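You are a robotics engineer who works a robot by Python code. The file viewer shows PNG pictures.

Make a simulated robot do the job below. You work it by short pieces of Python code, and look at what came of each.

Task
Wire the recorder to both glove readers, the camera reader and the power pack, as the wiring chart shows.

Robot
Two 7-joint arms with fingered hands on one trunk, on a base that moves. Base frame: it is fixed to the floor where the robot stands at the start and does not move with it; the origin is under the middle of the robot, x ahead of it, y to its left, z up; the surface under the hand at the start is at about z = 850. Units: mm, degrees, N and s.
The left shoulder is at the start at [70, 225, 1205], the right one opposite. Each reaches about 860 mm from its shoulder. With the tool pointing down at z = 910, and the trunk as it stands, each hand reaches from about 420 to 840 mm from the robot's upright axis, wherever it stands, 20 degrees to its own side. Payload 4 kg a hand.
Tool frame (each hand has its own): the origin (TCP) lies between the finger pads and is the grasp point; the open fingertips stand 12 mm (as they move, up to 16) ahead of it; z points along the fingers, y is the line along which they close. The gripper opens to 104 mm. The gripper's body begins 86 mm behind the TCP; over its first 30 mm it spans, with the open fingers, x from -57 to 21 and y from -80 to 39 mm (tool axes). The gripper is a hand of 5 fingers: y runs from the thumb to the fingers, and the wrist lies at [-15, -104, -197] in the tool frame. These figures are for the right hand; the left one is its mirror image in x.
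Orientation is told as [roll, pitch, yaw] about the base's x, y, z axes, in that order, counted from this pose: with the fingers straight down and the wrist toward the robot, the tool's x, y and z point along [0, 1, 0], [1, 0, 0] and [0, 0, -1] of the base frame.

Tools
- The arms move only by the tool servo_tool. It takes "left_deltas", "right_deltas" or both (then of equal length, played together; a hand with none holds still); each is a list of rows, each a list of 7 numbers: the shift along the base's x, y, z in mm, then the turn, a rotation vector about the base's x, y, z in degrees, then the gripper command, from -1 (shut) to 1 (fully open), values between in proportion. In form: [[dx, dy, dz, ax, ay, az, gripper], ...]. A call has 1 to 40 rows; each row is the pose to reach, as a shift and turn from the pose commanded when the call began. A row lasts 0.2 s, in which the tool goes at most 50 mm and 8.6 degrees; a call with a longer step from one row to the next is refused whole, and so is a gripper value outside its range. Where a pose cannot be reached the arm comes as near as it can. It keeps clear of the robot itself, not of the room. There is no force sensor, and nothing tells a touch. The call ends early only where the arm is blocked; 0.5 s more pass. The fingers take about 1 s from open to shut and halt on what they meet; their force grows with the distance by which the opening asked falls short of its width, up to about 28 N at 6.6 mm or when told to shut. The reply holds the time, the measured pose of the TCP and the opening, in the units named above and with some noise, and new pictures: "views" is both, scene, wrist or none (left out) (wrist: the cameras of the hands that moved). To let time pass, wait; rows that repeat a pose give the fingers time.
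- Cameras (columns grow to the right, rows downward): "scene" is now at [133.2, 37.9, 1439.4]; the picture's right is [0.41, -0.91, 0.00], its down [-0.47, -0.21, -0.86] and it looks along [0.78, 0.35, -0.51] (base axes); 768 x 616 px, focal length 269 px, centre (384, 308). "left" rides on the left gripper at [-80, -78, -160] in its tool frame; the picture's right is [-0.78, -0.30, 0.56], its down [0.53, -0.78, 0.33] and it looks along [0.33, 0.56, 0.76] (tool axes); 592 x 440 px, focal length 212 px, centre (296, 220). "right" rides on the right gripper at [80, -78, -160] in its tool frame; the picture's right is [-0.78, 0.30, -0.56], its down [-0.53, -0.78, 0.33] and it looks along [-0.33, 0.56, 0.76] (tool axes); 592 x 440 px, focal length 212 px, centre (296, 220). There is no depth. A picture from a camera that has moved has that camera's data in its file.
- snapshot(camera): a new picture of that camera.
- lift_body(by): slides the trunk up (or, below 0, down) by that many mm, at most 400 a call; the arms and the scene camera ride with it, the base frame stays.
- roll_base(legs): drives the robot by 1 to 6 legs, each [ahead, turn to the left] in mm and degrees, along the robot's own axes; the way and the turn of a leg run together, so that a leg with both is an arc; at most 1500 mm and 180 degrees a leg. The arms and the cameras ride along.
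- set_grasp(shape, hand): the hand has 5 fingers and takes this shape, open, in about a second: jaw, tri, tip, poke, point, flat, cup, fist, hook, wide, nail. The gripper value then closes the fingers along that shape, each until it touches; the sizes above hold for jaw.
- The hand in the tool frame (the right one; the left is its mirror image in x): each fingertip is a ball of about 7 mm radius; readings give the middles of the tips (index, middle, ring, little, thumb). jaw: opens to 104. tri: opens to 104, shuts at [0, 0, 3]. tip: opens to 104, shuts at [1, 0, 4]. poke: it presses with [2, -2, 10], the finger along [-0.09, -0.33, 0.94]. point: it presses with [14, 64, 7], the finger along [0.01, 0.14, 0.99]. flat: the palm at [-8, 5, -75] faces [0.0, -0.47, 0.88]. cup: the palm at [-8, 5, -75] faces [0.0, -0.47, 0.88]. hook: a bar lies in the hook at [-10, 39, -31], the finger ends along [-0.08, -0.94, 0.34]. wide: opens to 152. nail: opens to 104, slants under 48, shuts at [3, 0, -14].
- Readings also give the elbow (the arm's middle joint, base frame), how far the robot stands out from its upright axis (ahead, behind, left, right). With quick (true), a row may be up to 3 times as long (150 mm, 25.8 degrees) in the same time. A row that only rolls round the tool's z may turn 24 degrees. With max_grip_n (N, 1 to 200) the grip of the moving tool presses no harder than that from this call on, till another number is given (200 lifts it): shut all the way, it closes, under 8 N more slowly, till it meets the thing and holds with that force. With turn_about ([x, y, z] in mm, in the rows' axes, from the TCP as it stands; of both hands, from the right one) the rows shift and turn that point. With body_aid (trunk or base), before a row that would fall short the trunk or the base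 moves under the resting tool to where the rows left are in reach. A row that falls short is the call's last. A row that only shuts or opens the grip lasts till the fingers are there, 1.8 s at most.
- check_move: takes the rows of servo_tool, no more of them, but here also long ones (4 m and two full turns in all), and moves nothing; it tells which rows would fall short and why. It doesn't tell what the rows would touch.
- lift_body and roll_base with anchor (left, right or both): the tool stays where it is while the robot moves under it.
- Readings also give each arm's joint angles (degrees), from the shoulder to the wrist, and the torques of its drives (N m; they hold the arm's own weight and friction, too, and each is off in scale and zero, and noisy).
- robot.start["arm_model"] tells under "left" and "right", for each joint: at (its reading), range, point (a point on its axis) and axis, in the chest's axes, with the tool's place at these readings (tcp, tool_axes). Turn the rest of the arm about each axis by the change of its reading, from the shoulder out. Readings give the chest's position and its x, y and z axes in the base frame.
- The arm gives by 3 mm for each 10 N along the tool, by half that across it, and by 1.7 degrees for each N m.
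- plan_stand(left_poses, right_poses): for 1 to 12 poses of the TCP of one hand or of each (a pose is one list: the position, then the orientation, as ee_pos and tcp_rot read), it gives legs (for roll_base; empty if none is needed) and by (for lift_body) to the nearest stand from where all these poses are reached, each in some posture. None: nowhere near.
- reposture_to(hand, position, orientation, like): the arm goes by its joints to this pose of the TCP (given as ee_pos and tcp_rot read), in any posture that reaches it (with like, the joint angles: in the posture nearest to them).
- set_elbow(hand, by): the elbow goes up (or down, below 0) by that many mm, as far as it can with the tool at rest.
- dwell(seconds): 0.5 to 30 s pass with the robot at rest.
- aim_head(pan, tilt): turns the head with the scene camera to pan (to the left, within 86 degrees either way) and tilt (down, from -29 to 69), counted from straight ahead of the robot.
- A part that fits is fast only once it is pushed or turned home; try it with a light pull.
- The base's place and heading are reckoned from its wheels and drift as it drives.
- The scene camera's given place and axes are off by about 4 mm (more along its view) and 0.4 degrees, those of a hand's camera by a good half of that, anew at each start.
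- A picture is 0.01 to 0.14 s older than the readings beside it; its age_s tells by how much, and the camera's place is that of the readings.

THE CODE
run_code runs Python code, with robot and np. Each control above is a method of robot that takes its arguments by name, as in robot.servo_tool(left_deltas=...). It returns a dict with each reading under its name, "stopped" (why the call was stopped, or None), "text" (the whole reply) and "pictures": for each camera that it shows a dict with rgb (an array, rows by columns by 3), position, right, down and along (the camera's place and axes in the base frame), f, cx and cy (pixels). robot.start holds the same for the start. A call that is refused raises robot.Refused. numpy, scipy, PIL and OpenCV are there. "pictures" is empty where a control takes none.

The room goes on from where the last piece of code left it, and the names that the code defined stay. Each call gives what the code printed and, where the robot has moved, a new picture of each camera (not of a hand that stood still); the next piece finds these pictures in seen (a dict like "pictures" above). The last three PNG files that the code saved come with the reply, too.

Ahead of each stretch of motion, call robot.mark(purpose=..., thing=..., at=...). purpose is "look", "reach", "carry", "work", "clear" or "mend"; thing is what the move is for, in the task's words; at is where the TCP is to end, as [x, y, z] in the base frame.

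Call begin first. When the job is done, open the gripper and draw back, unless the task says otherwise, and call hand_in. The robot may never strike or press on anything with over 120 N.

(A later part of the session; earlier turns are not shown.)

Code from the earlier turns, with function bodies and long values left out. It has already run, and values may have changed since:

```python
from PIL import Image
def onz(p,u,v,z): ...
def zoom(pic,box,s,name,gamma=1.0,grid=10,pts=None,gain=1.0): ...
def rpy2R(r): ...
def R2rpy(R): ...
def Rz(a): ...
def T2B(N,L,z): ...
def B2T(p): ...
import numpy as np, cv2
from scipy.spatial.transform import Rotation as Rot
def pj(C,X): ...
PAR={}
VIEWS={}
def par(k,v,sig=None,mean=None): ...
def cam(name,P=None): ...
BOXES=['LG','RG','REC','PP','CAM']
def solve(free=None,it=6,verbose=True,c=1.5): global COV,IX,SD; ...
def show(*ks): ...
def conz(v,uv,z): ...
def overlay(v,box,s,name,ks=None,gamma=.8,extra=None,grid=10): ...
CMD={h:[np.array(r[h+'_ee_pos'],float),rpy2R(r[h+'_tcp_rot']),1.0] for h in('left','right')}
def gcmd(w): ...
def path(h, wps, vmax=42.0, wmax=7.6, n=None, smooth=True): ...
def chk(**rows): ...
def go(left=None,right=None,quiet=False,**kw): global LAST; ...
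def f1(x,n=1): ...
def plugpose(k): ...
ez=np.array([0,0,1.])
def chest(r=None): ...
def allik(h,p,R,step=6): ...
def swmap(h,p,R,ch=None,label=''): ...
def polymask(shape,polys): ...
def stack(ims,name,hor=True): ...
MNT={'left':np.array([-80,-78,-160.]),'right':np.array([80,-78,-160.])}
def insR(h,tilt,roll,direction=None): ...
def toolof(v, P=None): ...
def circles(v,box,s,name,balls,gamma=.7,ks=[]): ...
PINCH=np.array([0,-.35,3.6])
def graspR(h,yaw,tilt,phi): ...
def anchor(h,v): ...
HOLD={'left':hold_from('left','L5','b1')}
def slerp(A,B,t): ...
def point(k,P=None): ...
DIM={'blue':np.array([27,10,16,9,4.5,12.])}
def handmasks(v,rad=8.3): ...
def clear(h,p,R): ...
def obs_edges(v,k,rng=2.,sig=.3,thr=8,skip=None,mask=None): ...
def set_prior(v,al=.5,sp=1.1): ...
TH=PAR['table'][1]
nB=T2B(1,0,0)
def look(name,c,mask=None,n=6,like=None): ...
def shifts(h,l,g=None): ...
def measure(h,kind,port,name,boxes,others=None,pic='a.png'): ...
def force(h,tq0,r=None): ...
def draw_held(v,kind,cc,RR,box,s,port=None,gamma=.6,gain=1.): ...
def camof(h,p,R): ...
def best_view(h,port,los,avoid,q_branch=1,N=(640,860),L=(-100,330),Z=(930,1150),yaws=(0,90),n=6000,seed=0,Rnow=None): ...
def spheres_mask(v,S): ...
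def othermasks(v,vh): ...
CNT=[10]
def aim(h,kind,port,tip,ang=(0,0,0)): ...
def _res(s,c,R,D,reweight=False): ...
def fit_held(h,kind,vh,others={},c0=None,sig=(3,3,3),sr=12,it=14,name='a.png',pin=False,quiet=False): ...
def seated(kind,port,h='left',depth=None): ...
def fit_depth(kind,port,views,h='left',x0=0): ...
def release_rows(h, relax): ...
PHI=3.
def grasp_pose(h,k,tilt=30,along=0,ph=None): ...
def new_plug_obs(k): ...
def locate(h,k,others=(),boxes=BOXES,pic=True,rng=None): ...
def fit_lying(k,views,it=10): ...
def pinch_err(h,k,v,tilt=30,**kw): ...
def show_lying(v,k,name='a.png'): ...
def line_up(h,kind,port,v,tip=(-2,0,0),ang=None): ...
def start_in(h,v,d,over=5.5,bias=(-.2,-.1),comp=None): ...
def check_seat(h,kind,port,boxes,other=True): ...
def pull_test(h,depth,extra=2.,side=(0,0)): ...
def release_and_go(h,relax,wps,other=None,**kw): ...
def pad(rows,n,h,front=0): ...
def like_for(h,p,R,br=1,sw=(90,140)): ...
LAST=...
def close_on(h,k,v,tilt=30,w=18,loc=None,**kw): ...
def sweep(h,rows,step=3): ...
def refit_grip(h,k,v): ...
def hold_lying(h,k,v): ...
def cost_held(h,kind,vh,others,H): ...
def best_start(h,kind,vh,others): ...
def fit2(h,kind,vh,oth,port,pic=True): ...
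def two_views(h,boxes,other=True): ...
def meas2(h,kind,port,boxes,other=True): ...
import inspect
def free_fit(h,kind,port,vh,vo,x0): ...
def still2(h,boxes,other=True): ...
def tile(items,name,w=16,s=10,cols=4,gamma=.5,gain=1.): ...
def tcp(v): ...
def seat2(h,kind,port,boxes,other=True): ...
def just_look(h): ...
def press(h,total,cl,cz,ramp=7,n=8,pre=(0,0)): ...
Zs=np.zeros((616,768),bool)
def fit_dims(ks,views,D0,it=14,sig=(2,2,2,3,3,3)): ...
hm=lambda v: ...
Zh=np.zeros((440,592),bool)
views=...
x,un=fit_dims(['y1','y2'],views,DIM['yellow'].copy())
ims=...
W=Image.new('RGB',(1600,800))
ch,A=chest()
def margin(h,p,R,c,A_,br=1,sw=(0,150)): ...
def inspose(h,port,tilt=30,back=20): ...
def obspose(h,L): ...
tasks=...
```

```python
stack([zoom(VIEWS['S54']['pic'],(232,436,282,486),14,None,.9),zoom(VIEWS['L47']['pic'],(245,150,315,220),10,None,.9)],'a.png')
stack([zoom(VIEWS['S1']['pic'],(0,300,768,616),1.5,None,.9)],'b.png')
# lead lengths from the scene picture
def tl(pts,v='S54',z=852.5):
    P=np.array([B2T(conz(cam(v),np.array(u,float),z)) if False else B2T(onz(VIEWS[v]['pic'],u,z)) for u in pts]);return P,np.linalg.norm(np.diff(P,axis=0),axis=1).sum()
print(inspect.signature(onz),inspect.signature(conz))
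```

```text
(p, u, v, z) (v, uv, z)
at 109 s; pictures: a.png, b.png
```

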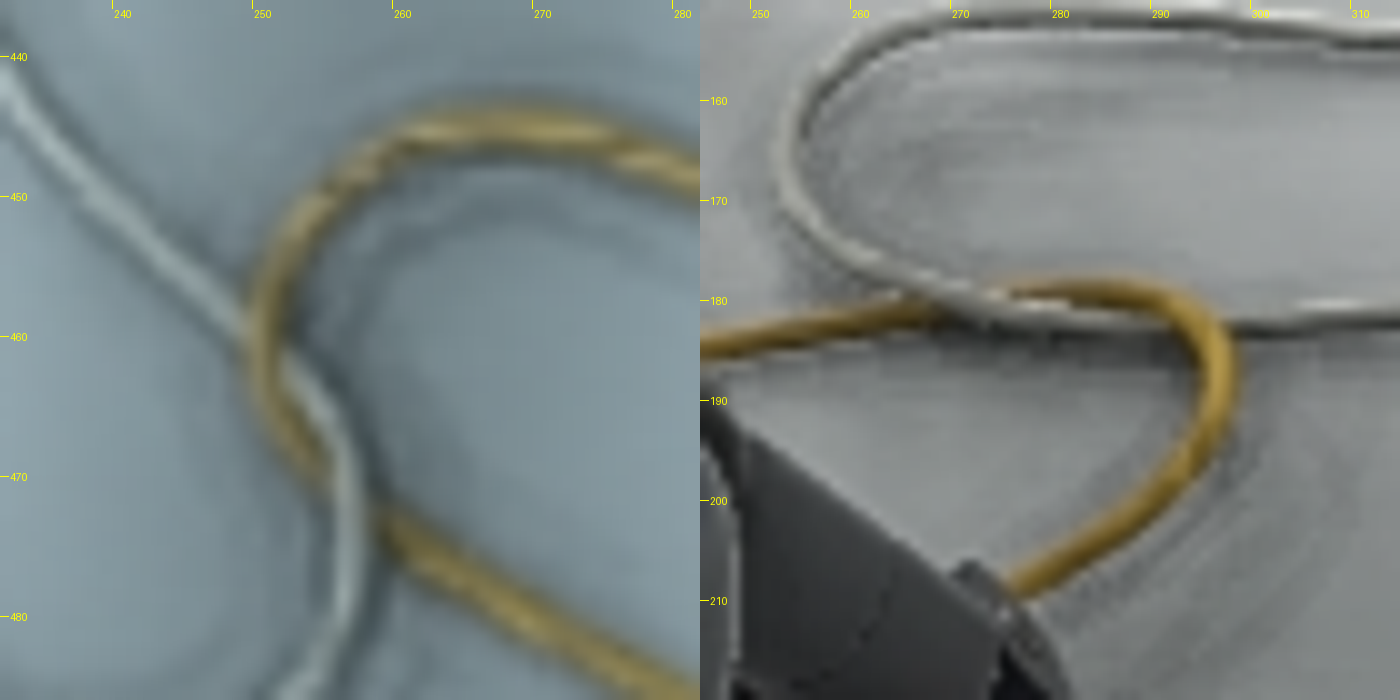

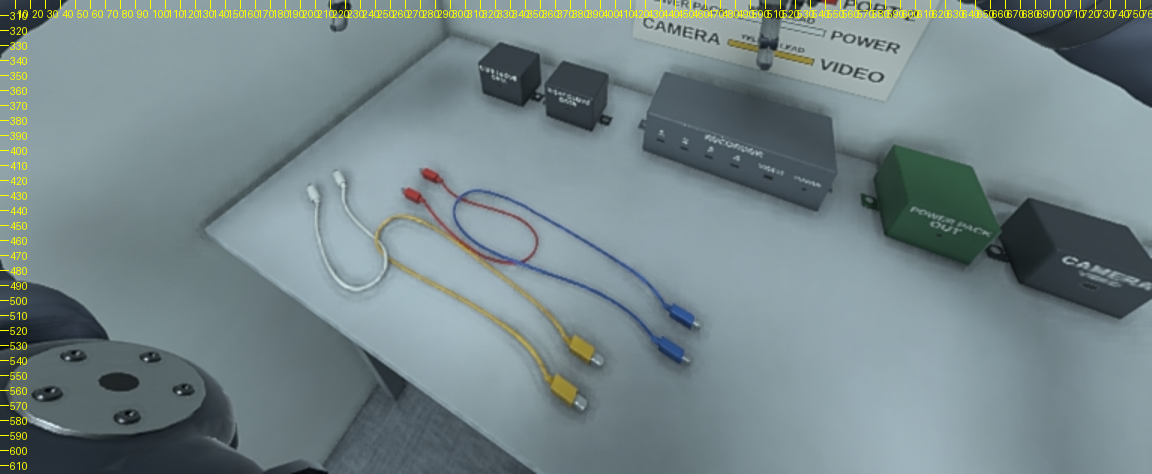

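```python
h='left'
ctr=np.r_[LAST['robot x, y, heading'][:2],0]
po,Ro=obspose('left',450);po=T2B(780,450,1050)
pp=ctr+Rz(-15)@(po-ctr);Rp_=Rz(-15)@Ro;print(f1(B2T(pp)),R2rpy(Rp_))
Rn=CMD[h][1]
wps=[(T2B(868,95,935),slerp(Rn,Rp_,.1),gcmd(22)),(T2B(868,190,1010),slerp(Rn,Rp_,.55),None),(pp,Rp_,None)]
rows=release_and_go(h,(1.5,-.7,0),wps)
print(len(rows));sweep(h,rows,2);swmap(h,pp,Rp_);r=chk(left=rows)
```

```text
[886.4, 310.2, 1050.0] [  3.  -10.  -13.2]
30
[907, 44, 893] wrist [803, 201, 1013] cam [902, 218, 980] low 6
[907, 44, 894] wrist [803, 201, 1014] cam [902, 218, 982] low 7
[899, 58, 895] wrist [795, 215, 1015] cam [893, 233, 982] low 8
[889, 72, 906] wrist [787, 229, 1027] cam [886, 244, 997] low 19
[869, 93, 933] wrist [775, 249, 1063] cam [879, 252, 1045] low 47
[865, 113, 953] wrist [781, 264, 1094] cam [885, 252, 1089] low 71
[864, 131, 971] wrist [786, 276, 1122] cam [887, 246, 1127] low 92
[864, 150, 986] wrist [790, 284, 1147] cam [883, 238, 1159] low 112
[866, 169, 998] wrist [792, 292, 1169] cam [874, 229, 1184] low 131
[868, 189, 1009] wrist [791, 300, 1188] cam [860, 222, 1202] low 149
[871, 211, 1020] wrist [789, 309, 1203] cam [842, 219, 1213] low 162
[874, 234, 1029] wrist [784, 320, 1215] cam [821, 222, 1217] low 173
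[877, 258, 1038] wrist [778, 334, 1223] cam [798, 231, 1214] low 184
[881, 284, 1045] wrist [771, 351, 1227] cam [775, 248, 1204] low 192
[886, 306, 1049] wrist [765, 368, 1227] cam [758, 269, 1192] low 198
 | q6+ [[-60, -60], [-12, 24]] best 12@12 q[38, 25, 11, 103, -138, 100, 160] | q6- [[-60, -60], [-12, 108]] best 41@54 q[42, 56, -20, 103, 66, -73, -1]
every row is in reach
left fingertips at the last pose, as now bent (base frame): [[817.0, 472.0, 1048.0], [796.0, 487.0, 1109.0], [797.0, 504.0, 1117.0], [797.0, 516.0, 1122.0], [799.0, 481.0, 1047.0]]
at 109 s; pictures: scene
```

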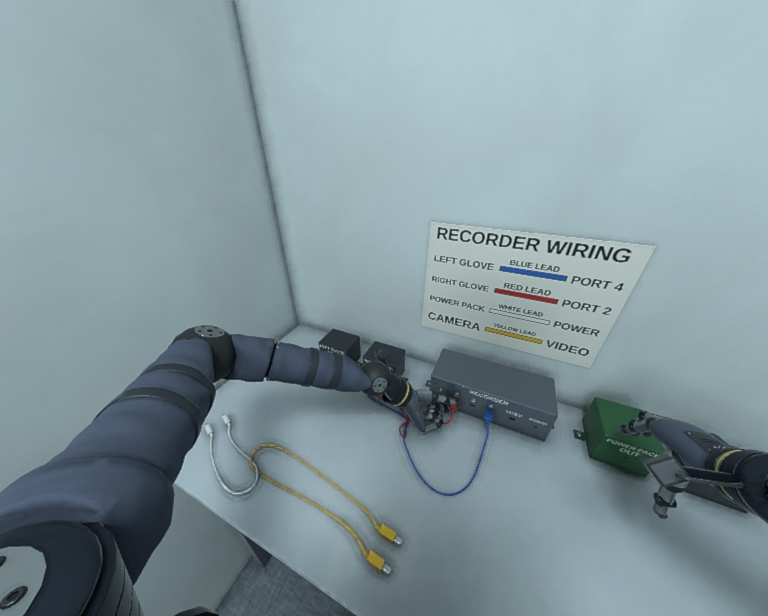

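```python
for s in(.2,.35,.5,.65):
    for pT in((850,280,1020),(830,300,1030)):
        Rk=slerp(Rn,Rp_,s);swmap('left',T2B(*pT),Rk,label=f'{s} {pT}')
        q=ctr+Rz(15)@(T2B(*pT)-ctr);Rq=Rz(15)@Rk
        print('    after turn TCP',f1(B2T(q),0),'wrist',f1(B2T(q+Rq@[15,-104,-197]),0),'cam',f1(B2T(q+Rq@MNT['left']),0))
pg,Rg=grasp_pose('right','y1',30,along=-4);print('right wrist',f1(B2T(pg+Rg@[-15,-104,-197]),0),'cam',f1(B2T(pg+Rg@MNT['right']),0))
el=np.array(LAST['left_elbow']);print('left elbow now',f1(B2T(el),0))
```

```text
0.2 (850, 280, 1020) | q6+ [[18, 108]] best 49@78 q[48, 71, -45, 95, -74, 66, -76] | q6- [[18, 108]] best 49@78 q[48, 71, -45, 95, 106, -66, 104]
    after turn TCP [753, 411, 1020] wrist [633, 535, 1163] cam [738, 547, 1160]
0.2 (830, 300, 1030) | q6+ [[24, 102]] best 47@78 q[40, 75, -36, 97, -72, 68, -78] | q6- [[24, 102]] best 47@78 q[40, 75, -36, 97, 108, -68, 102]
    after turn TCP [728, 426, 1030] wrist [609, 549, 1173] cam [713, 561, 1170]
0.35 (850, 280, 1020) | q6+ [[18, 108]] best 49@84 q[67, 73, -66, 95, -76, 63, -95] | q6- [[18, 108]] best 49@84 q[67, 73, -66, 95, 104, -63, 85]
    after turn TCP [753, 411, 1020] wrist [645, 523, 1180] cam [748, 505, 1191]
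0.35 (830, 300, 1030) | q6+ [[24, 108]] best 47@84 q[64, 77, -62, 97, -74, 64, -97] | q6- [[24, 108]] best 47@84 q[64, 77, -62, 97, 106, -64, 83]
    after turn TCP [728, 426, 1030] wrist [620, 538, 1190] cam [724, 520, 1201]
0.5 (850, 280, 1020) | q6+ [[18, 108]] best 46@78 q[60, 70, -55, 98, -87, 67, -110] | q6- [[18, 108]] best 46@78 q[60, 70, -55, 98, 93, -67, 70]
    after turn TCP [753, 411, 1020] wrist [650, 505, 1195] cam [742, 456, 1210]
0.5 (830, 300, 1030) | q6+ [[24, 102]] best 44@78 q[55, 74, -48, 100, -85, 68, -112] | q6- [[24, 102]] best 44@78 q[55, 74, -48, 100, 95, -68, 68]
    after turn TCP [728, 426, 1030] wrist [626, 519, 1205] cam [717, 470, 1220]
0.65 (850, 280, 1020) | q6+ [[12, 108]] best 42@72 q[53, 67, -43, 102, -98, 69, -127] | q6- [[12, 108]] best 42@72 q[53, 67, -43, 102, 82, -69, 53]
    after turn TCP [753, 411, 1020] wrist [648, 483, 1204] cam [720, 408, 1212]
0.65 (830, 300, 1030) | q6+ [[18, 102]] best 40@72 q[47, 71, -36, 104, -96, 70, -129] | q6- [[18, 102]] best 40@72 q[47, 71, -36, 104, 84, -70, 51]
    after turn TCP [728, 426, 1030] wrist [623, 497, 1214] cam [696, 422, 1222]
right wrist [740, 195, 1019] cam [707, 96, 1036]
left elbow now [615, 410, 1148]
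at 109 s; pictures: none, as the robot has not moved
```

```python
h='left'
Rk=slerp(Rn,Rp_,.5);pk=T2B(855,255,1025)
wps=[(T2B(870,95,935),slerp(Rn,Rk,.15),gcmd(22)),(T2B(860,170,1000),slerp(Rn,Rk,.65),None),(pk,Rk,None)]
rows=release_and_go(h,(1.5,-.7,0),wps);print(len(rows))
robot.mark(purpose='clear',thing='red plug in port 2',at=pk.tolist())
go(left=rows);print(B2T(np.array(LAST['left_elbow'])),B2T(np.array(LAST['right_elbow'])))
```

```text
19
left t 113.6 pos [786.7, 419.6, 1026.9] T [854.1, 255.7, 1026.9] rot [-39.9, 30.7, 36.6] dev(T) [-0.9, 0.7, 1.9] [-0.2, 0.3, 0.2] gap 23.1
   q [96.2, 70.2, -98.3, 99.4, -78.7, 55.1, -106.7] tq [14.59, -0.03, 7.91, -0.48, -0.04, -0.39, 0.11] tips [0.3, 18.3, 4.1] [0.5, -18.4, 2.9] chest z 1204.9
[ 498.5  501.6 1218.6] [ 518.1 -550.3 1192.7]
at 114 s; pictures: scene, left
```

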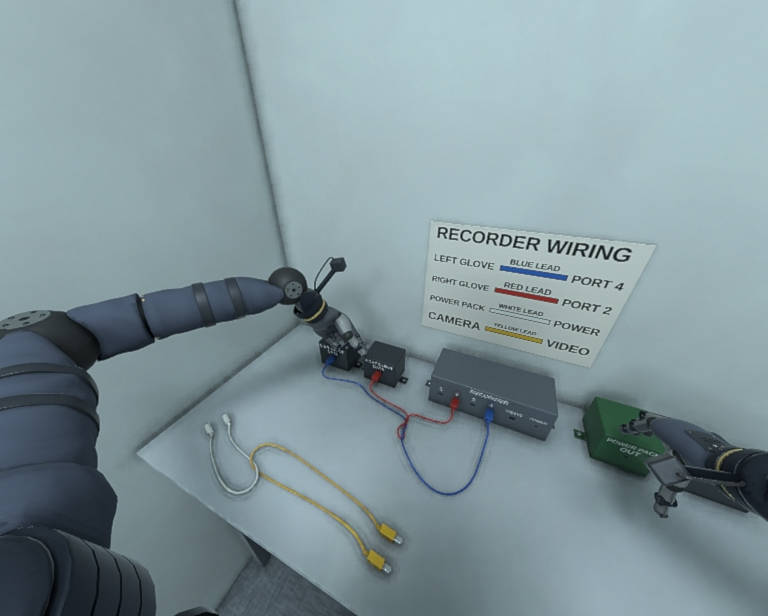

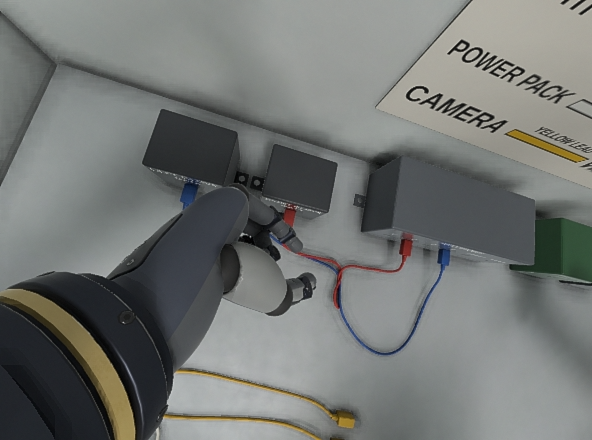

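```python
pg,Rg=grasp_pose('right','y1',30,along=-4)
robot.mark(purpose='reach',thing='yellow lead, first plug',at=pg.tolist())
r=robot.roll_base(legs=[[0,15]]);LAST=r;print(r['stopped'],r['robot x, y, heading'])
r=robot.aim_head(pan=-10,tilt=40);LAST=r
r=robot.set_grasp(shape='tip',hand='right');LAST=r;print(r['text'])
par('s_2',[0.,0,0],[15,15,1]);STAND=2
look('S55','scene')
overlay('S55',(0,100,768,616),2,'a.png',BOXES,.8)
```

```text
None [300.0, 34.8, 27.3]
time: 117.6
left_ee_pos: [668.1, 532.3, 1027.1]
left_tcp_rot: [-39.9, 30.7, 52.0]
left_finger_gap: 23.1
left_shape: tip
left_fingertips: [[0.3, 18.3, 4.1], [8.5, -3.0, -46.0], [25.1, -5.7, -56.2], [37.1, -8.8, -61.7], [0.5, -18.4, 2.9]]
left_joint angles: [96.1, 70.2, -98.2, 99.6, -78.8, 55.0, -106.4]
left_joint torques: [15.19, -0.18, 7.79, -0.38, -0.08, -0.42, 0.06]
left_elbow: [236.6, 593.4, 1215.7]
right_ee_pos: [876.2, 55.3, 1000.0]
right_tcp_rot: [-3.1, -9.8, 36.2]
right_finger_gap: 97.5
right_shape: tip
right_fingertips: [[0.3, 58.3, 1.8], [-9.3, -3.0, -46.6], [-25.3, -7.8, -50.1], [-36.6, -9.0, -55.6], [-0.6, -58.8, 2.6]]
right_joint angles: [84.4, 68.1, -89.7, 127.4, -136.4, 62.5, -118.8]
right_joint torques: [11.58, 1.33, 6.95, 1.24, -0.66, -0.27, -0.01]
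right_elbow: [731.3, -336.7, 1195.1]
trunk travel left (down, up): [-701.0, 239.0]
robot x, y, heading: [300.0, 34.8, 27.3]
stands out: [604.0, 270.0, 596.0, 590.0]
chest position: [303.7, 31.9, 1204.9]
chest axes: [[0.889, 0.4579, -0.0001], [-0.4579, 0.889, 0.0], [0.0001, 0.0001, 1.0]]
head pan, tilt: [-10.1, 40.0]
at 118 s; pictures: scene, right, left, a.png
```

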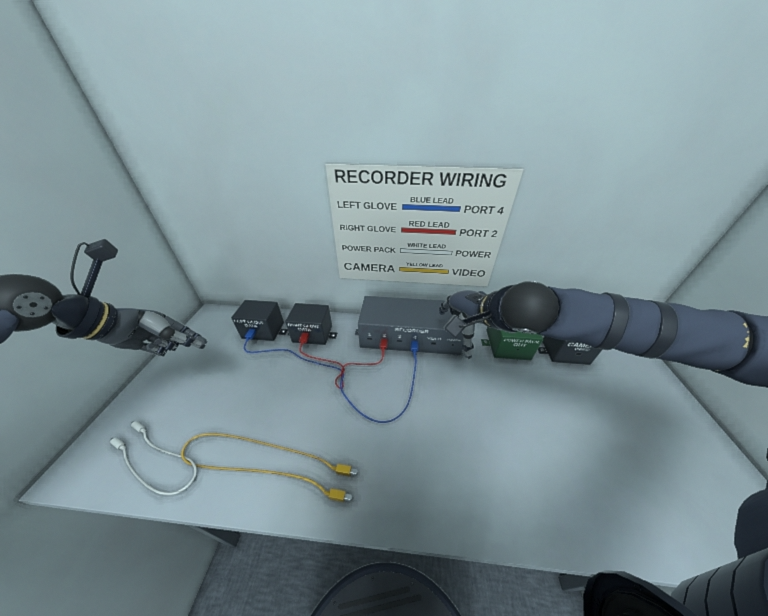

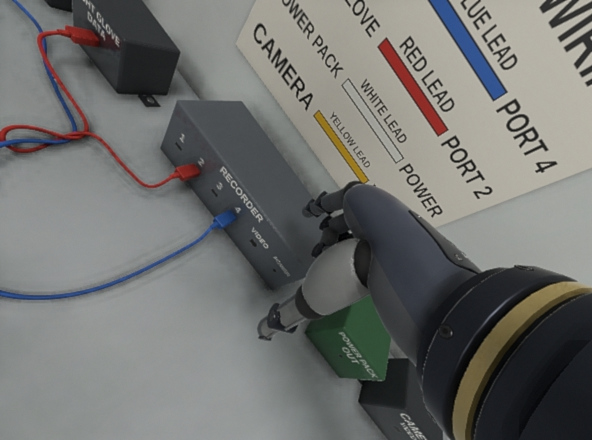

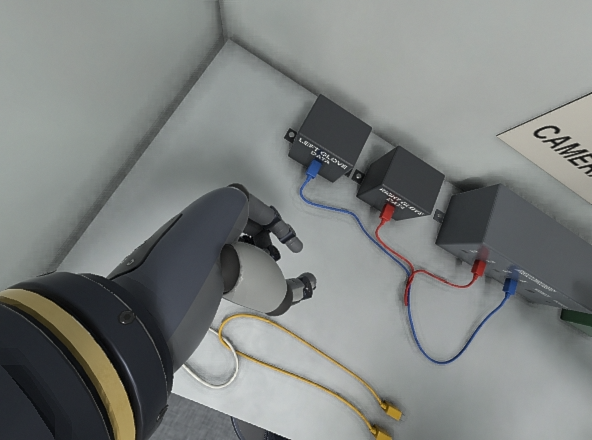

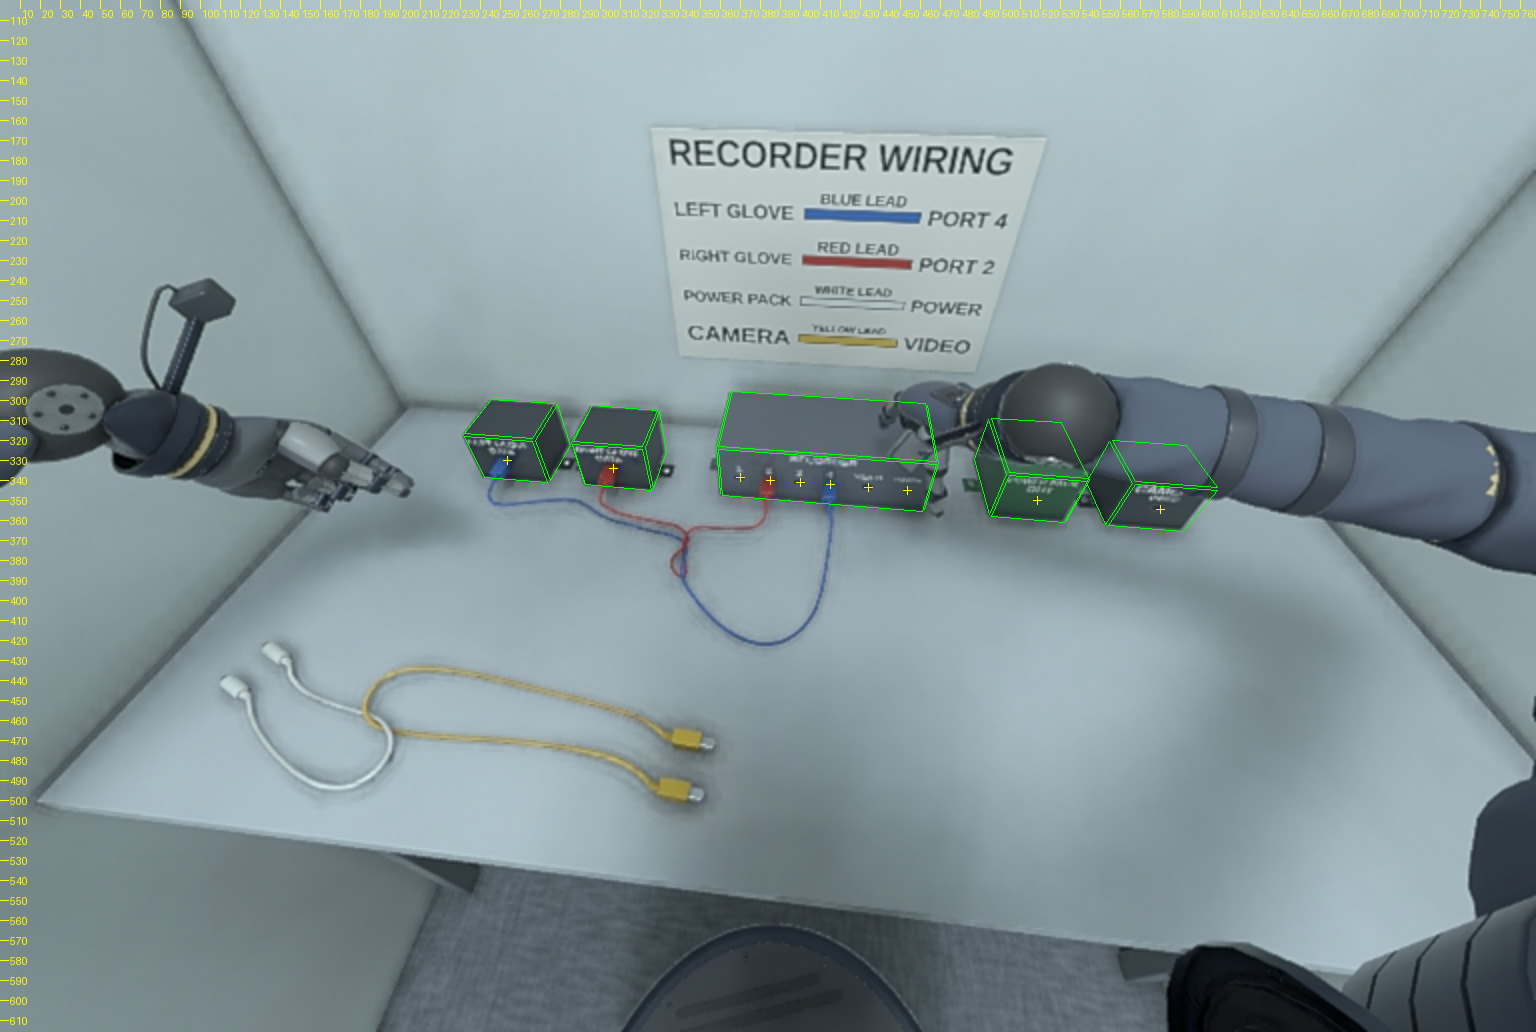

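```python
VIEWS['S55']['mask']=polymask((616,768),[[(435,285),(520,278),(768,300),(768,395),(620,350),(540,335),(480,325),(475,362),(452,362),(450,335)]])
CNT[0]=55;look('L55','left');look('R55','right')
for it in range(3):
    for v in('S55','L55','R55'):
        for k in BOXES: obs_edges(v,k,2.5 if it==0 else 1.5,thr=8)
    solve(free=['s_2','v_S55','v_L55','v_R55'],it=2,verbose=it==2)
show('s_2','v_S55','v_L55','v_R55','m_right','m_left')
for h,v in(('left','L55'),('right','R55')):
    p,R=toolof(v);CMD[h]=[p,R,CMD[h][2]];print(h,f1(B2T(p)),f1(B2T(p-np.array(LAST[h+'_ee_pos']))))
p,R=toolof('R55');t=VIEWS['R55']['tips']
stack([circles('R55',(295,185,335,225),14,None,[p+R@t[0]]),circles('R55',(245,305,285,345),14,None,[p+R@t[4]])],'a.png')
p,R=toolof('L55');t=VIEWS['L55']['tips']
stack([circles('L55',(275,225,315,265),14,None,[p+R@t[0]]),circles('L55',(290,262,330,302),14,None,[p+R@t[4]])],'b.png')
```

```text
n 492 median 0.16 >3: 2 step 0.08
m_left 0.21 0.21 -0.03 -0.35 -1.38 -1.14 +- 
m_right -0.11 -0.04 0.15 -0.21 -0.22 -1.31 +- 
s_2 -0.43 0.51 -0.16 +- 0.54 0.88 0.05
v_S55 0.01 0.03 -0.04 -0.22 -0.08 0.11 +- 0.04 0.05 0.05 0.50 0.52 0.46
v_L55 0.05 0.00 -0.00 -0.65 -0.03 -0.09 +- 0.05 0.07 0.05 0.59 0.56 0.40
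v_R55 -0.05 0.02 0.05 0.31 -1.65 0.70 +- 0.04 0.07 0.05 0.54 0.57 0.32
left [761.8, 388.4, 1026.4] [1.6, -1.2, -0.7]
right [869.6, -119.8, 999.2] [-0.3, -0.7, -0.8]
at 122 s; pictures: a.png, b.png
```

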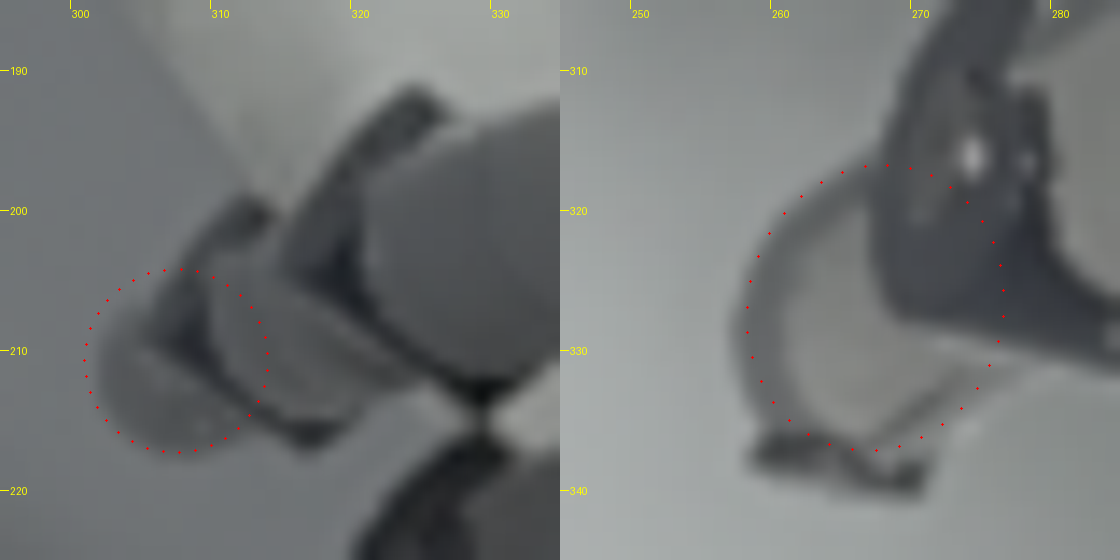

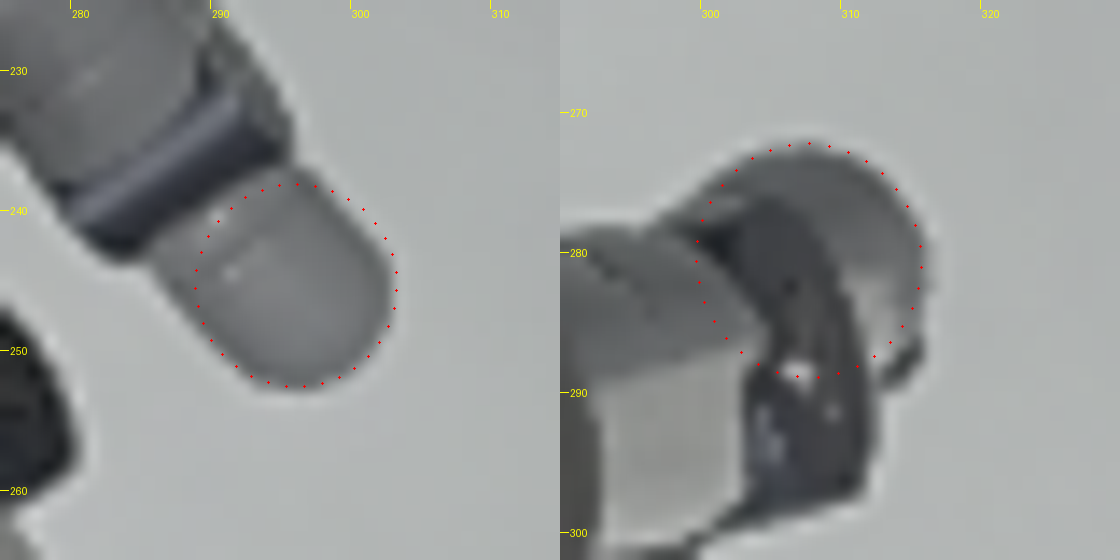

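```python
h='right'
Zs=np.zeros((616,768),bool)
for k in('y1','y2'): fit_lying(k,{'S55':(Zs,Zs),'L55':handmasks('L55')} if k=='y1' else {'S55':(Zs,Zs)})
pg,Rg=grasp_pose(h,'y1',30,along=-4.5);Rn=CMD[h][1]
print('rot',f1(Rot.from_matrix(Rg@Rn.T).as_rotvec(degrees=True)))
wps=[(T2B(740,0,985),slerp(Rn,Rg,.5),gcmd(50)),(pg+55*ez,slerp(Rn,Rg,.96),gcmd(24)),(pg+22*ez,Rg,gcmd(22))]
rows=path(h,wps);print(len(rows));sweep(h,rows,2);swmap(h,pg,Rg);r=chk(right=rows)
```

```text
y1 T [619.10, 87.12, 858.19] yaw -83.0 moved [0.02, 1.11, -0.08] sd [0.08, 0.08, 0.26]
y2 T [578.01, 89.05, 858.19] yaw -83.1 moved [-0.35, 0.20, 1.33] sd [0.14, 0.13, 0.37]
rot [-25.2, 38.7, 148.8]
23
[866, -116, 999] wrist [748, -181, 1177] cam [735, -83, 1140] low 148
[845, -95, 999] wrist [754, -178, 1185] cam [718, -86, 1147] low 146
[820, -72, 997] wrist [765, -167, 1191] cam [705, -88, 1154] low 143
[796, -49, 994] wrist [778, -147, 1194] cam [699, -87, 1159] low 139
[771, -26, 990] wrist [792, -119, 1193] cam [698, -81, 1163] low 135
[746, -5, 986] wrist [802, -82, 1188] cam [701, -69, 1165] low 130
[718, 18, 981] wrist [806, -35, 1180] cam [702, -49, 1164] low 125
[686, 43, 973] wrist [796, 20, 1166] cam [699, -18, 1158] low 118
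[654, 67, 961] wrist [780, 79, 1145] cam [694, 18, 1146] low 106
[630, 86, 943] wrist [761, 135, 1117] cam [693, 54, 1125] low 89
[619, 93, 918] wrist [746, 179, 1081] cam [701, 85, 1095] low 65
[619, 93, 884] wrist [740, 196, 1041] cam [707, 97, 1058] low 31
 | q6+ [[66, 144]] best 18@96 q[77, -5, -107, 67, -54, 96, 99] | q6- [[66, 132]] best 18@96 q[77, -5, -107, 67, 126, -96, -81]
right hand would fall short: row 8, 9, 10, 11, 12, 13, 14, 15, 16, 17, 18, 19, 20, 21, 22, 23 (row 8: joint 7 at its end (1 is at the shoulder); short by 8.0 mm and 4.0 degrees; another posture of the arm reaches the last pose; with body_aid the robot looks for a place from which the rows are in reach)
right fingertips at the last pose, as now bent (base frame): [[531.0, 207.0, 885.0], [590.0, 247.0, 920.0], [591.0, 265.0, 919.0], [591.0, 278.0, 919.0], [648.0, 222.0, 879.0]]
at 124 s; pictures: scene
```

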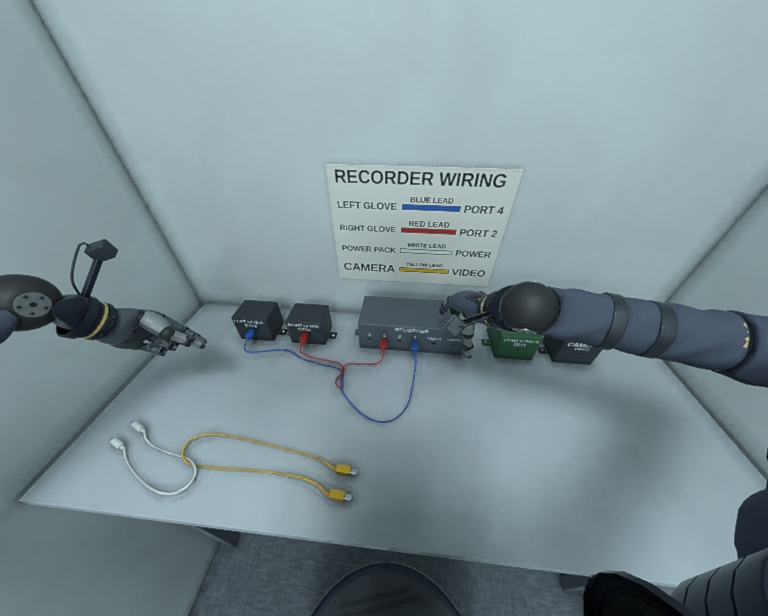

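```python
def rows_from(h,poses,grips,vmax=42.,wmax=7.6):
    # dense list of (p,R) -> rows, eased, rotation vectors kept continuous past 180 degrees
    p0,R0_,g0=CMD[h];P=np.array([p for p,_ in poses]);Rs=[R for _,R in poses]
    c=[max(np.linalg.norm(P[i+1]-P[i])/vmax,np.degrees(Rot.from_matrix(Rs[i+1]@Rs[i].T).magnitude())/wmax,1e-7) for i in range(len(P)-1)]
    a=np.r_[0,np.cumsum(c)];n=int(np.ceil(a[-1]))+2;v=np.ones(n);v[[0,-1]]=.3;v[[1,-2]]=.7;t=np.cumsum(v)/v.sum()*a[-1]
    rvs=[np.zeros(3)]
    for R in Rs[1:]:
        w=Rot.from_matrix(R@R0_.T).as_rotvec(degrees=True);m=np.linalg.norm(w);alt=w*(1-360/m) if m>1e-6 else w
        rvs.append(w if np.linalg.norm(w-rvs[-1])<=np.linalg.norm(alt-rvs[-1]) else alt)
    Q=np.c_[P-p0,np.array(rvs),grips]
    return np.array([np.interp(t,a,Q[:,i]) for i in range(7)]).T
h='right';WR=np.array([-15,-104,-197.])
p0,Rn,_=CMD[h];e0=np.array(R2rpy(Rn));e1=np.array(R2rpy(Rg));print(e0,e1)
if e1[2]>0: e1[2]-=360
w0=p0+Rn@WR;w1=pg+22*ez+Rg@WR
poses=[];gr=[]
for s in np.linspace(0,1,300):
    u=min(s/.9,1);u=u*(1.35-.35*u*u) if u<1 else 1;u=min(u,1)
    R=rpy2R(e0+(e1-e0)*u);w=w0+(w1-w0)*u;zz=np.interp(s,[0,.45,.8,1],[w0[2],w0[2]-10,w1[2]+55,w1[2]]);w[2]=zz
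    poses.append((w-R@WR,R));gr.append(np.interp(s,[0,.75,1],[1,gcmd(22),gcmd(22)]))
rows=rows_from(h,poses,gr);print(len(rows));sweep(h,rows,2);r=chk(right=rows)
```

```text
[-3.2 -9.9 36.2] [  30.   -3. -173.]
31
[871, -120, 999] wrist [747, -176, 1176] cam [742, -78, 1139] low 148
[878, -119, 997] wrist [747, -154, 1175] cam [762, -55, 1141] low 146
[881, -118, 996] wrist [746, -127, 1174] cam [786, -34, 1144] low 144
[879, -118, 995] wrist [746, -100, 1173] cam [807, -19, 1146] low 143
[873, -117, 994] wrist [745, -73, 1172] cam [825, -9, 1149] low 142
[862, -115, 993] wrist [745, -47, 1171] cam [839, -4, 1152] low 141
[846, -111, 993] wrist [744, -20, 1169] cam [847, -2, 1154] low 141
[826, -104, 993] wrist [744, 7, 1168] cam [848, -1, 1157] low 141
[802, -94, 993] wrist [743, 33, 1167] cam [843, -1, 1160] low 141
[775, -79, 993] wrist [743, 60, 1165] cam [831, 2, 1161] low 141
[745, -59, 983] wrist [742, 86, 1153] cam [813, 8, 1153] low 131
[714, -33, 972] wrist [742, 113, 1140] cam [791, 20, 1144] low 120
[682, -0, 960] wrist [741, 139, 1125] cam [765, 37, 1133] low 108
[652, 39, 946] wrist [741, 165, 1107] cam [738, 61, 1119] low 93
[624, 85, 919] wrist [740, 192, 1077] cam [711, 92, 1093] low 66
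[619, 93, 884] wrist [740, 196, 1041] cam [707, 97, 1058] low 31
every row is in reach
right fingertips at the last pose, as now bent (base frame): [[531.0, 207.0, 885.0], [590.0, 247.0, 920.0], [591.0, 265.0, 919.0], [592.0, 278.0, 919.0], [648.0, 222.0, 879.0]]
at 126 s; pictures: scene
```

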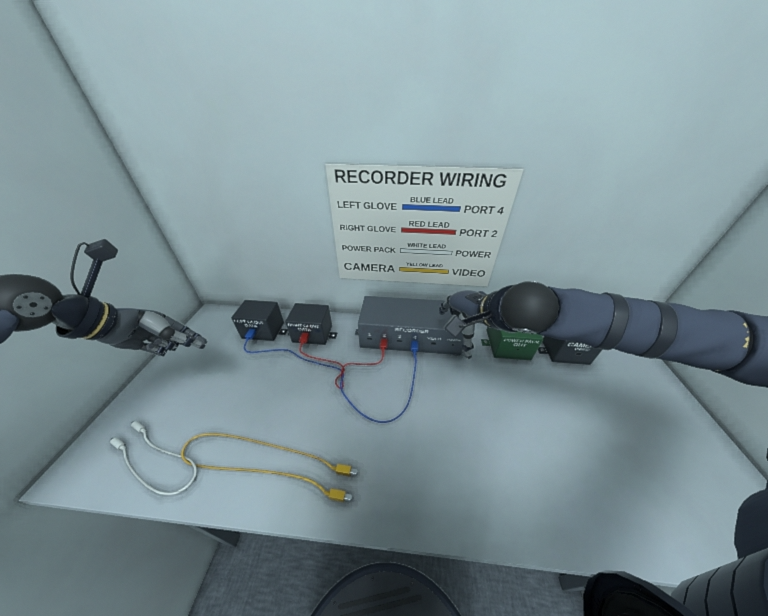

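```python
h='right'
robot.mark(purpose='reach',thing='yellow lead, first plug',at=pg.tolist())
go(right=rows);print(B2T(np.array(LAST['right_elbow'])))
v=just_look(h)
keep={k:PAR['p_'+k].copy() for k in('y1','y2')}
fit_lying('y1',{v:handmasks(v)});pinch_err(h,'y1',v,30,along=-4.5);show_lying(v,'y1')
```

```text
right t 132.3 pos [589.4, 214.5, 882.6] T [620.2, 93.7, 882.6] rot [30.0, -3.3, -173.0] dev(T) [0.8, 0.3, -1.0] [0.0, 0.3, -0.0] gap 22.4
   q [80.3, -4.4, -108.3, 69.0, -50.2, 95.3, 99.5] tq [16.9, -0.51, 5.92, 1.4, 0.9, 0.46, -0.09] tips [1.0, 18.7, 4.5] [0.1, -19.4, 3.3] chest z 1207.5
[ 726.5  -92.9 1146.7]
y1 T [618.03, 86.76, 858.19] yaw -81.9 moved [-0.98, -0.56, 1.07] sd [0.06, 0.05, 0.19]
 pinch error along, across, up [0.03, 1.51, 21.14] turn [-0.2, -0.1, -1.3]
at 132 s; pictures: scene, right, a.png
```

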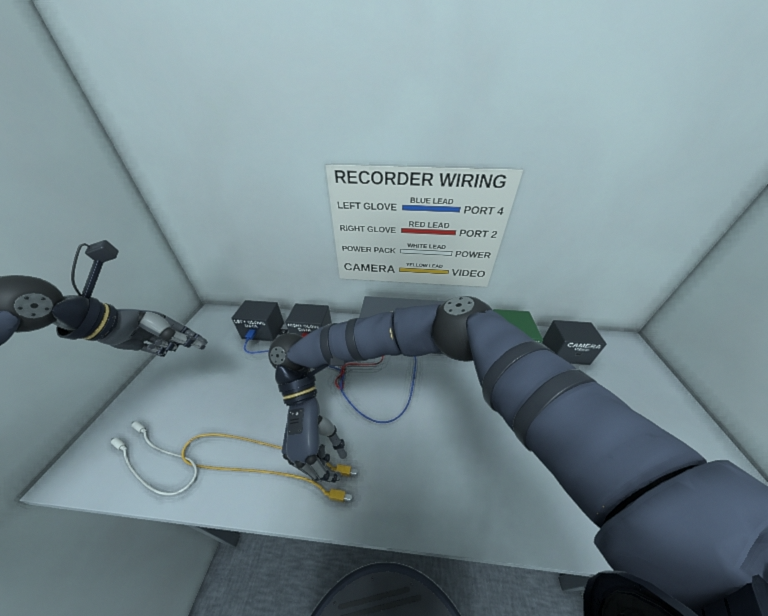

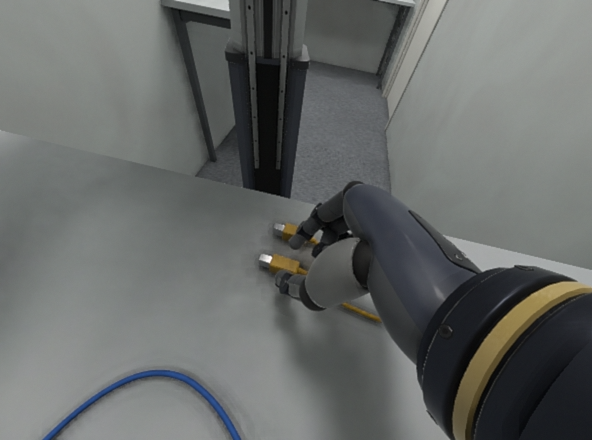

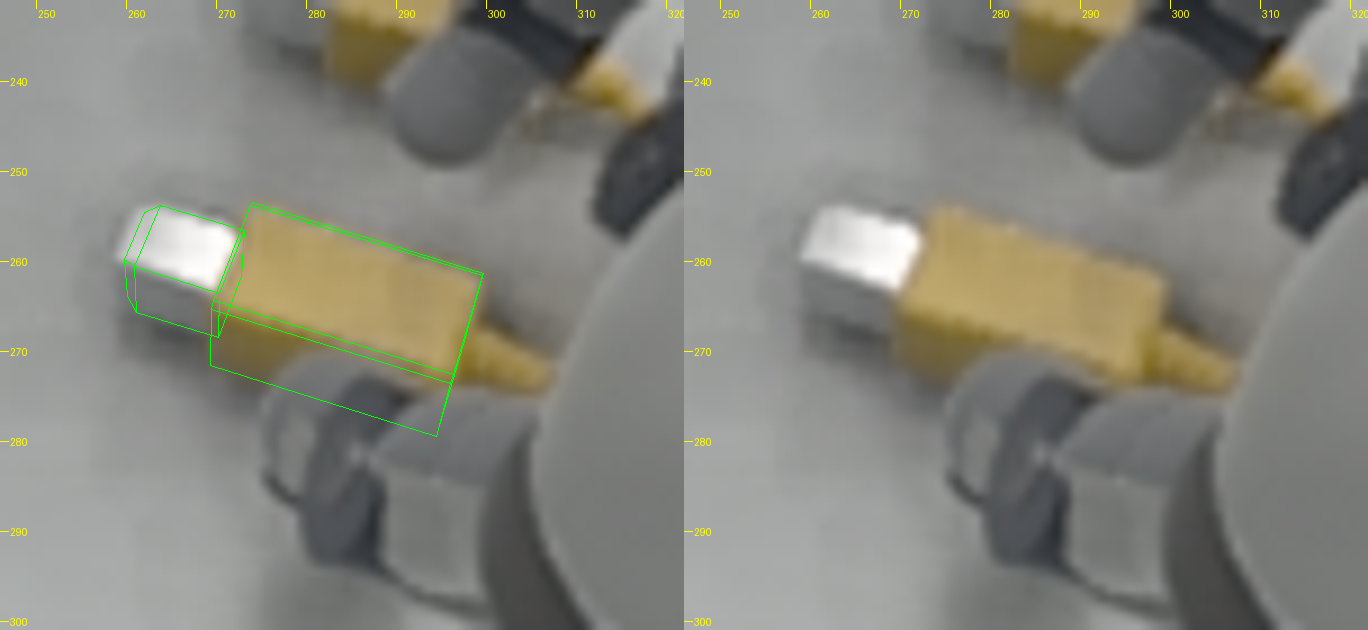

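```python
h='right';DIM['yellow'][3]=12.
anchor(h,v)
pg,Rg=grasp_pose(h,'y1',30,along=-4.5)
go(right=path(h,[(pg+.7*ez+.4*nB,Rg,gcmd(22))],vmax=9))
v=just_look(h)
fit_lying('y1',{v:handmasks(v)});pinch_err(h,'y1',v,30,along=-4.5);show_lying(v,'y1')
```

```text
anchor shift [0.37, -0.47, -0.86] [-0.10, 0.25, -0.21]
right t 133.4 pos [588.2, 214.9, 864.1] T [619.1, 94.3, 864.1] rot [29.9, -3.0, -171.8] dev(T) [0.5, 1.3, 1.8] [0.1, -0.0, 0.1] gap 22.4
   q [74.4, -4.4, -103.0, 67.4, -58.2, 98.7, 100.3] tq [16.23, -2.14, 5.45, 1.99, 0.78, 0.42, -0.09] tips [1.0, 18.7, 4.5] [0.1, -19.4, 3.3] chest z 1205.4
y1 T [618.68, 86.98, 858.19] yaw -81.8 moved [0.60, 0.35, 0.05] sd [0.05, 0.04, 0.16]
 pinch error along, across, up [-0.25, 0.06, 2.51] turn [-0.0, 0.1, -0.1]
at 133 s; pictures: scene, right, a.png
```

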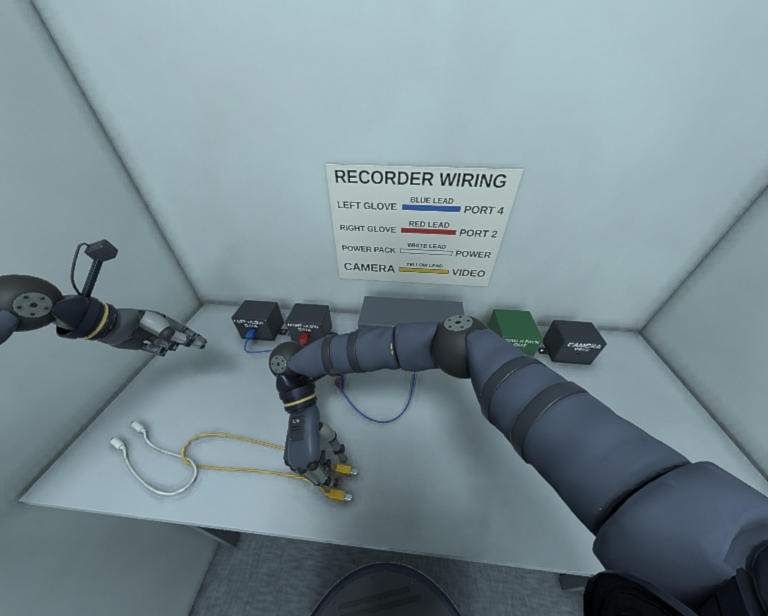

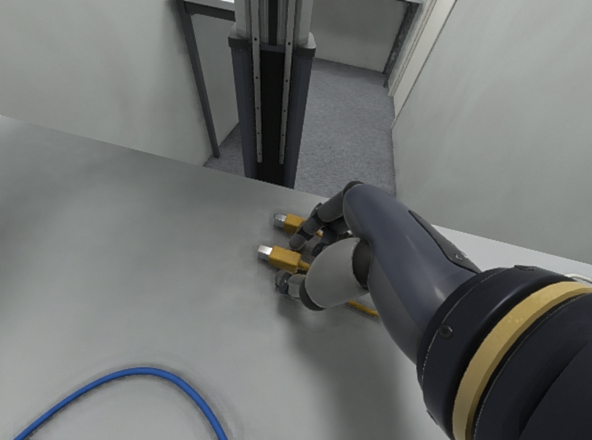

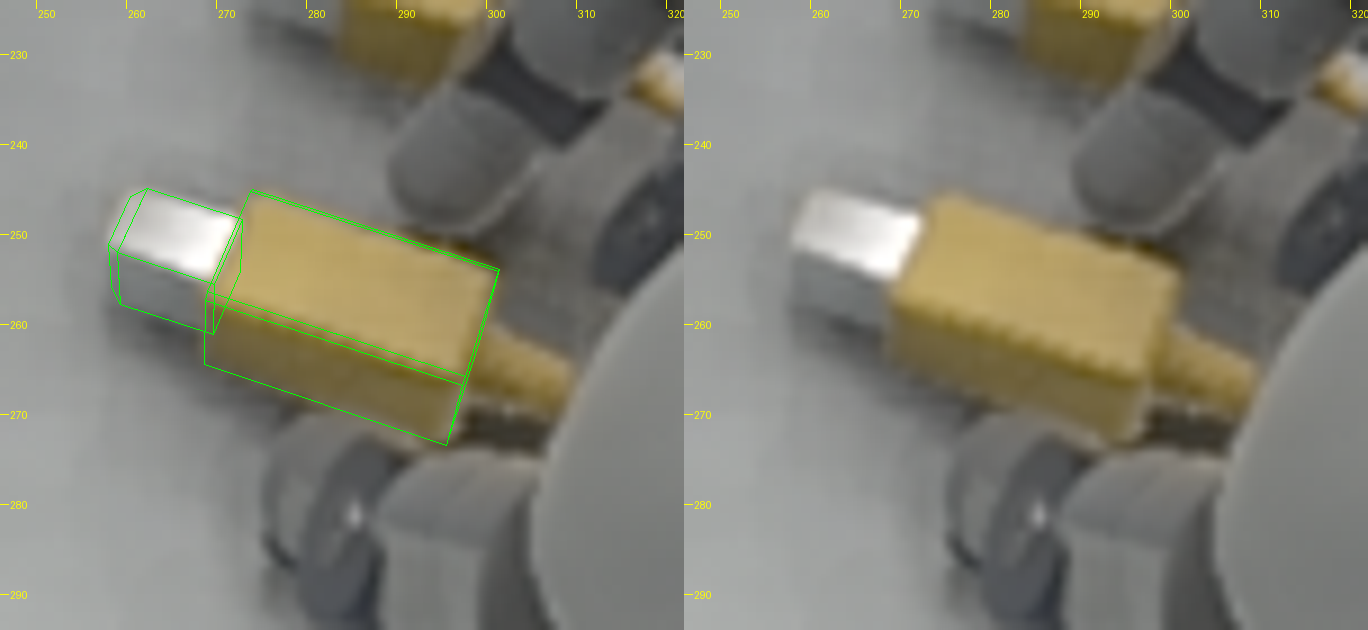

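```python
def grip(h,k,v,w,tilt=30,force_n=22,**kw):
    anchor(h,v);pg,Rg=grasp_pose(h,k,tilt,**kw)
    row=path(h,[(pg,Rg,gcmd(w))])[-1];r2=row.copy();r2[6]=-1
    go(**{h:[row,r2]},max_grip_n=force_n)
    v=just_look(h);fit_lying(k,{v:handmasks(v)});pinch_err(h,k,v,tilt,**kw);show_lying(v,k);hold_lying(h,k,v);print(' hold',f1(HOLD[h][0]));return v
h='right'
v=grip(h,'y1',v,19,along=-4.5)
anchor(h,v)
pi,Ri=aim(h,'yellow','vid',(-8,0,2.5),(.5,2,-1))
p0,R0_,_=CMD[h]
wps=[(p0+35*ez,R0_,-1),(T2B(700,10,945),slerp(R0_,Ri,.4),None),(T2B(830,-90,925),slerp(R0_,Ri,.93),None),(pi-10*nB+4*ez,Ri,None),(pi,Ri,None)]
rows=path(h,wps);print(len(rows));sweep(h,rows,2);clear(h,pi,Ri)
po,Ro=obspose('left',210)
rl=path('left',[(po,Ro,None)],n=12);rl=np.vstack([np.r_[0,0,0,0,0,0,CMD['left'][2]][None]]*(len(rows)-len(rl))+[rl]);print(len(rl))
swmap(h,pi,Ri,label='vid');swmap('left',po,Ro)
r=chk(right=rows,left=rl)
```

```text
anchor shift [0.33, 0.47, 1.81] [0.05, 0.02, -0.01]
right t 134.5 pos [587.1, 213.9, 861.2] T [617.8, 93.6, 861.2] rot [30.0, -2.9, -171.6] dev(T) [-1.0, 0.3, -0.4] [-0.0, -0.1, 0.2] gap 17.6
   q [72.6, -4.2, -100.8, 67.1, -60.8, 100.1, 101.1] tq [16.06, -2.51, 5.59, 1.7, 0.76, 0.39, -0.12] tips [1.6, 12.5, 2.5] [1.2, -9.6, 1.0] chest z 1205.7
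y1 T [615.57, 87.61, 858.19] yaw -78.9 moved [-3.18, -0.00, 2.95] sd [0.06, 0.04, 0.19]
 pinch error along, across, up [1.12, 2.26, -0.45] turn [0.1, -0.1, -2.9]
 hold [3.0, 1.7, 5.3]
anchor shift [-1.10, -0.49, -0.45] [-0.05, -0.08, 0.03]
20
[618, 93, 873] wrist [736, 198, 1031] cam [705, 99, 1048] low 21
[630, 80, 921] wrist [729, 180, 1095] cam [704, 78, 1102] low 67
[654, 54, 936] wrist [712, 138, 1134] cam [703, 34, 1124] low 79
[680, 29, 943] wrist [697, 88, 1158] cam [705, -14, 1132] low 83
[706, 5, 945] wrist [685, 31, 1166] cam [712, -64, 1128] low 83
[729, -21, 944] wrist [676, -33, 1160] cam [721, -116, 1114] low 79
[753, -47, 940] wrist [673, -100, 1142] cam [736, -168, 1093] low 74
[781, -71, 935] wrist [684, -165, 1113] cam [763, -215, 1065] low 60
[823, -88, 926] wrist [718, -221, 1072] cam [810, -252, 1031] low 44
[878, -93, 902] wrist [773, -250, 1022] cam [871, -268, 988] low 15
 knuckles over table [10.7, 11.6, 17.7, 27.2, 14.8, 18.7, 17.6, 30.1, 30.4] camera [882.5, -268.5, 983.8]
20
vid | q6+ [[-30, 120]] best 34@24 q[4, 22, 6, 110, -125, 78, -35] | q6- [[-30, 78], [114, 120]] best 30@18 q[5, 17, 9, 110, 52, -82, 142]
 | q6+ [[30, 132]] best 30@90 q[86, 43, -91, 114, -133, 59, -123] | q6- [[-12, 132]] best 30@48 q[48, 29, -42, 114, 34, -83, 28]
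every row is in reach
left fingertips at the last pose, as now bent (base frame): [[783.0, 371.0, 1000.0], [753.0, 376.0, 1046.0], [747.0, 391.0, 1056.0], [745.0, 403.0, 1062.0], [748.0, 370.0, 995.0]]
right fingertips at the last pose, as now bent (base frame): [[890.0, 87.0, 885.0], [865.0, 38.0, 905.0], [846.0, 36.0, 911.0], [834.0, 34.0, 912.0], [892.0, 87.0, 908.0]]
at 134 s; pictures: scene, right, a.png
```

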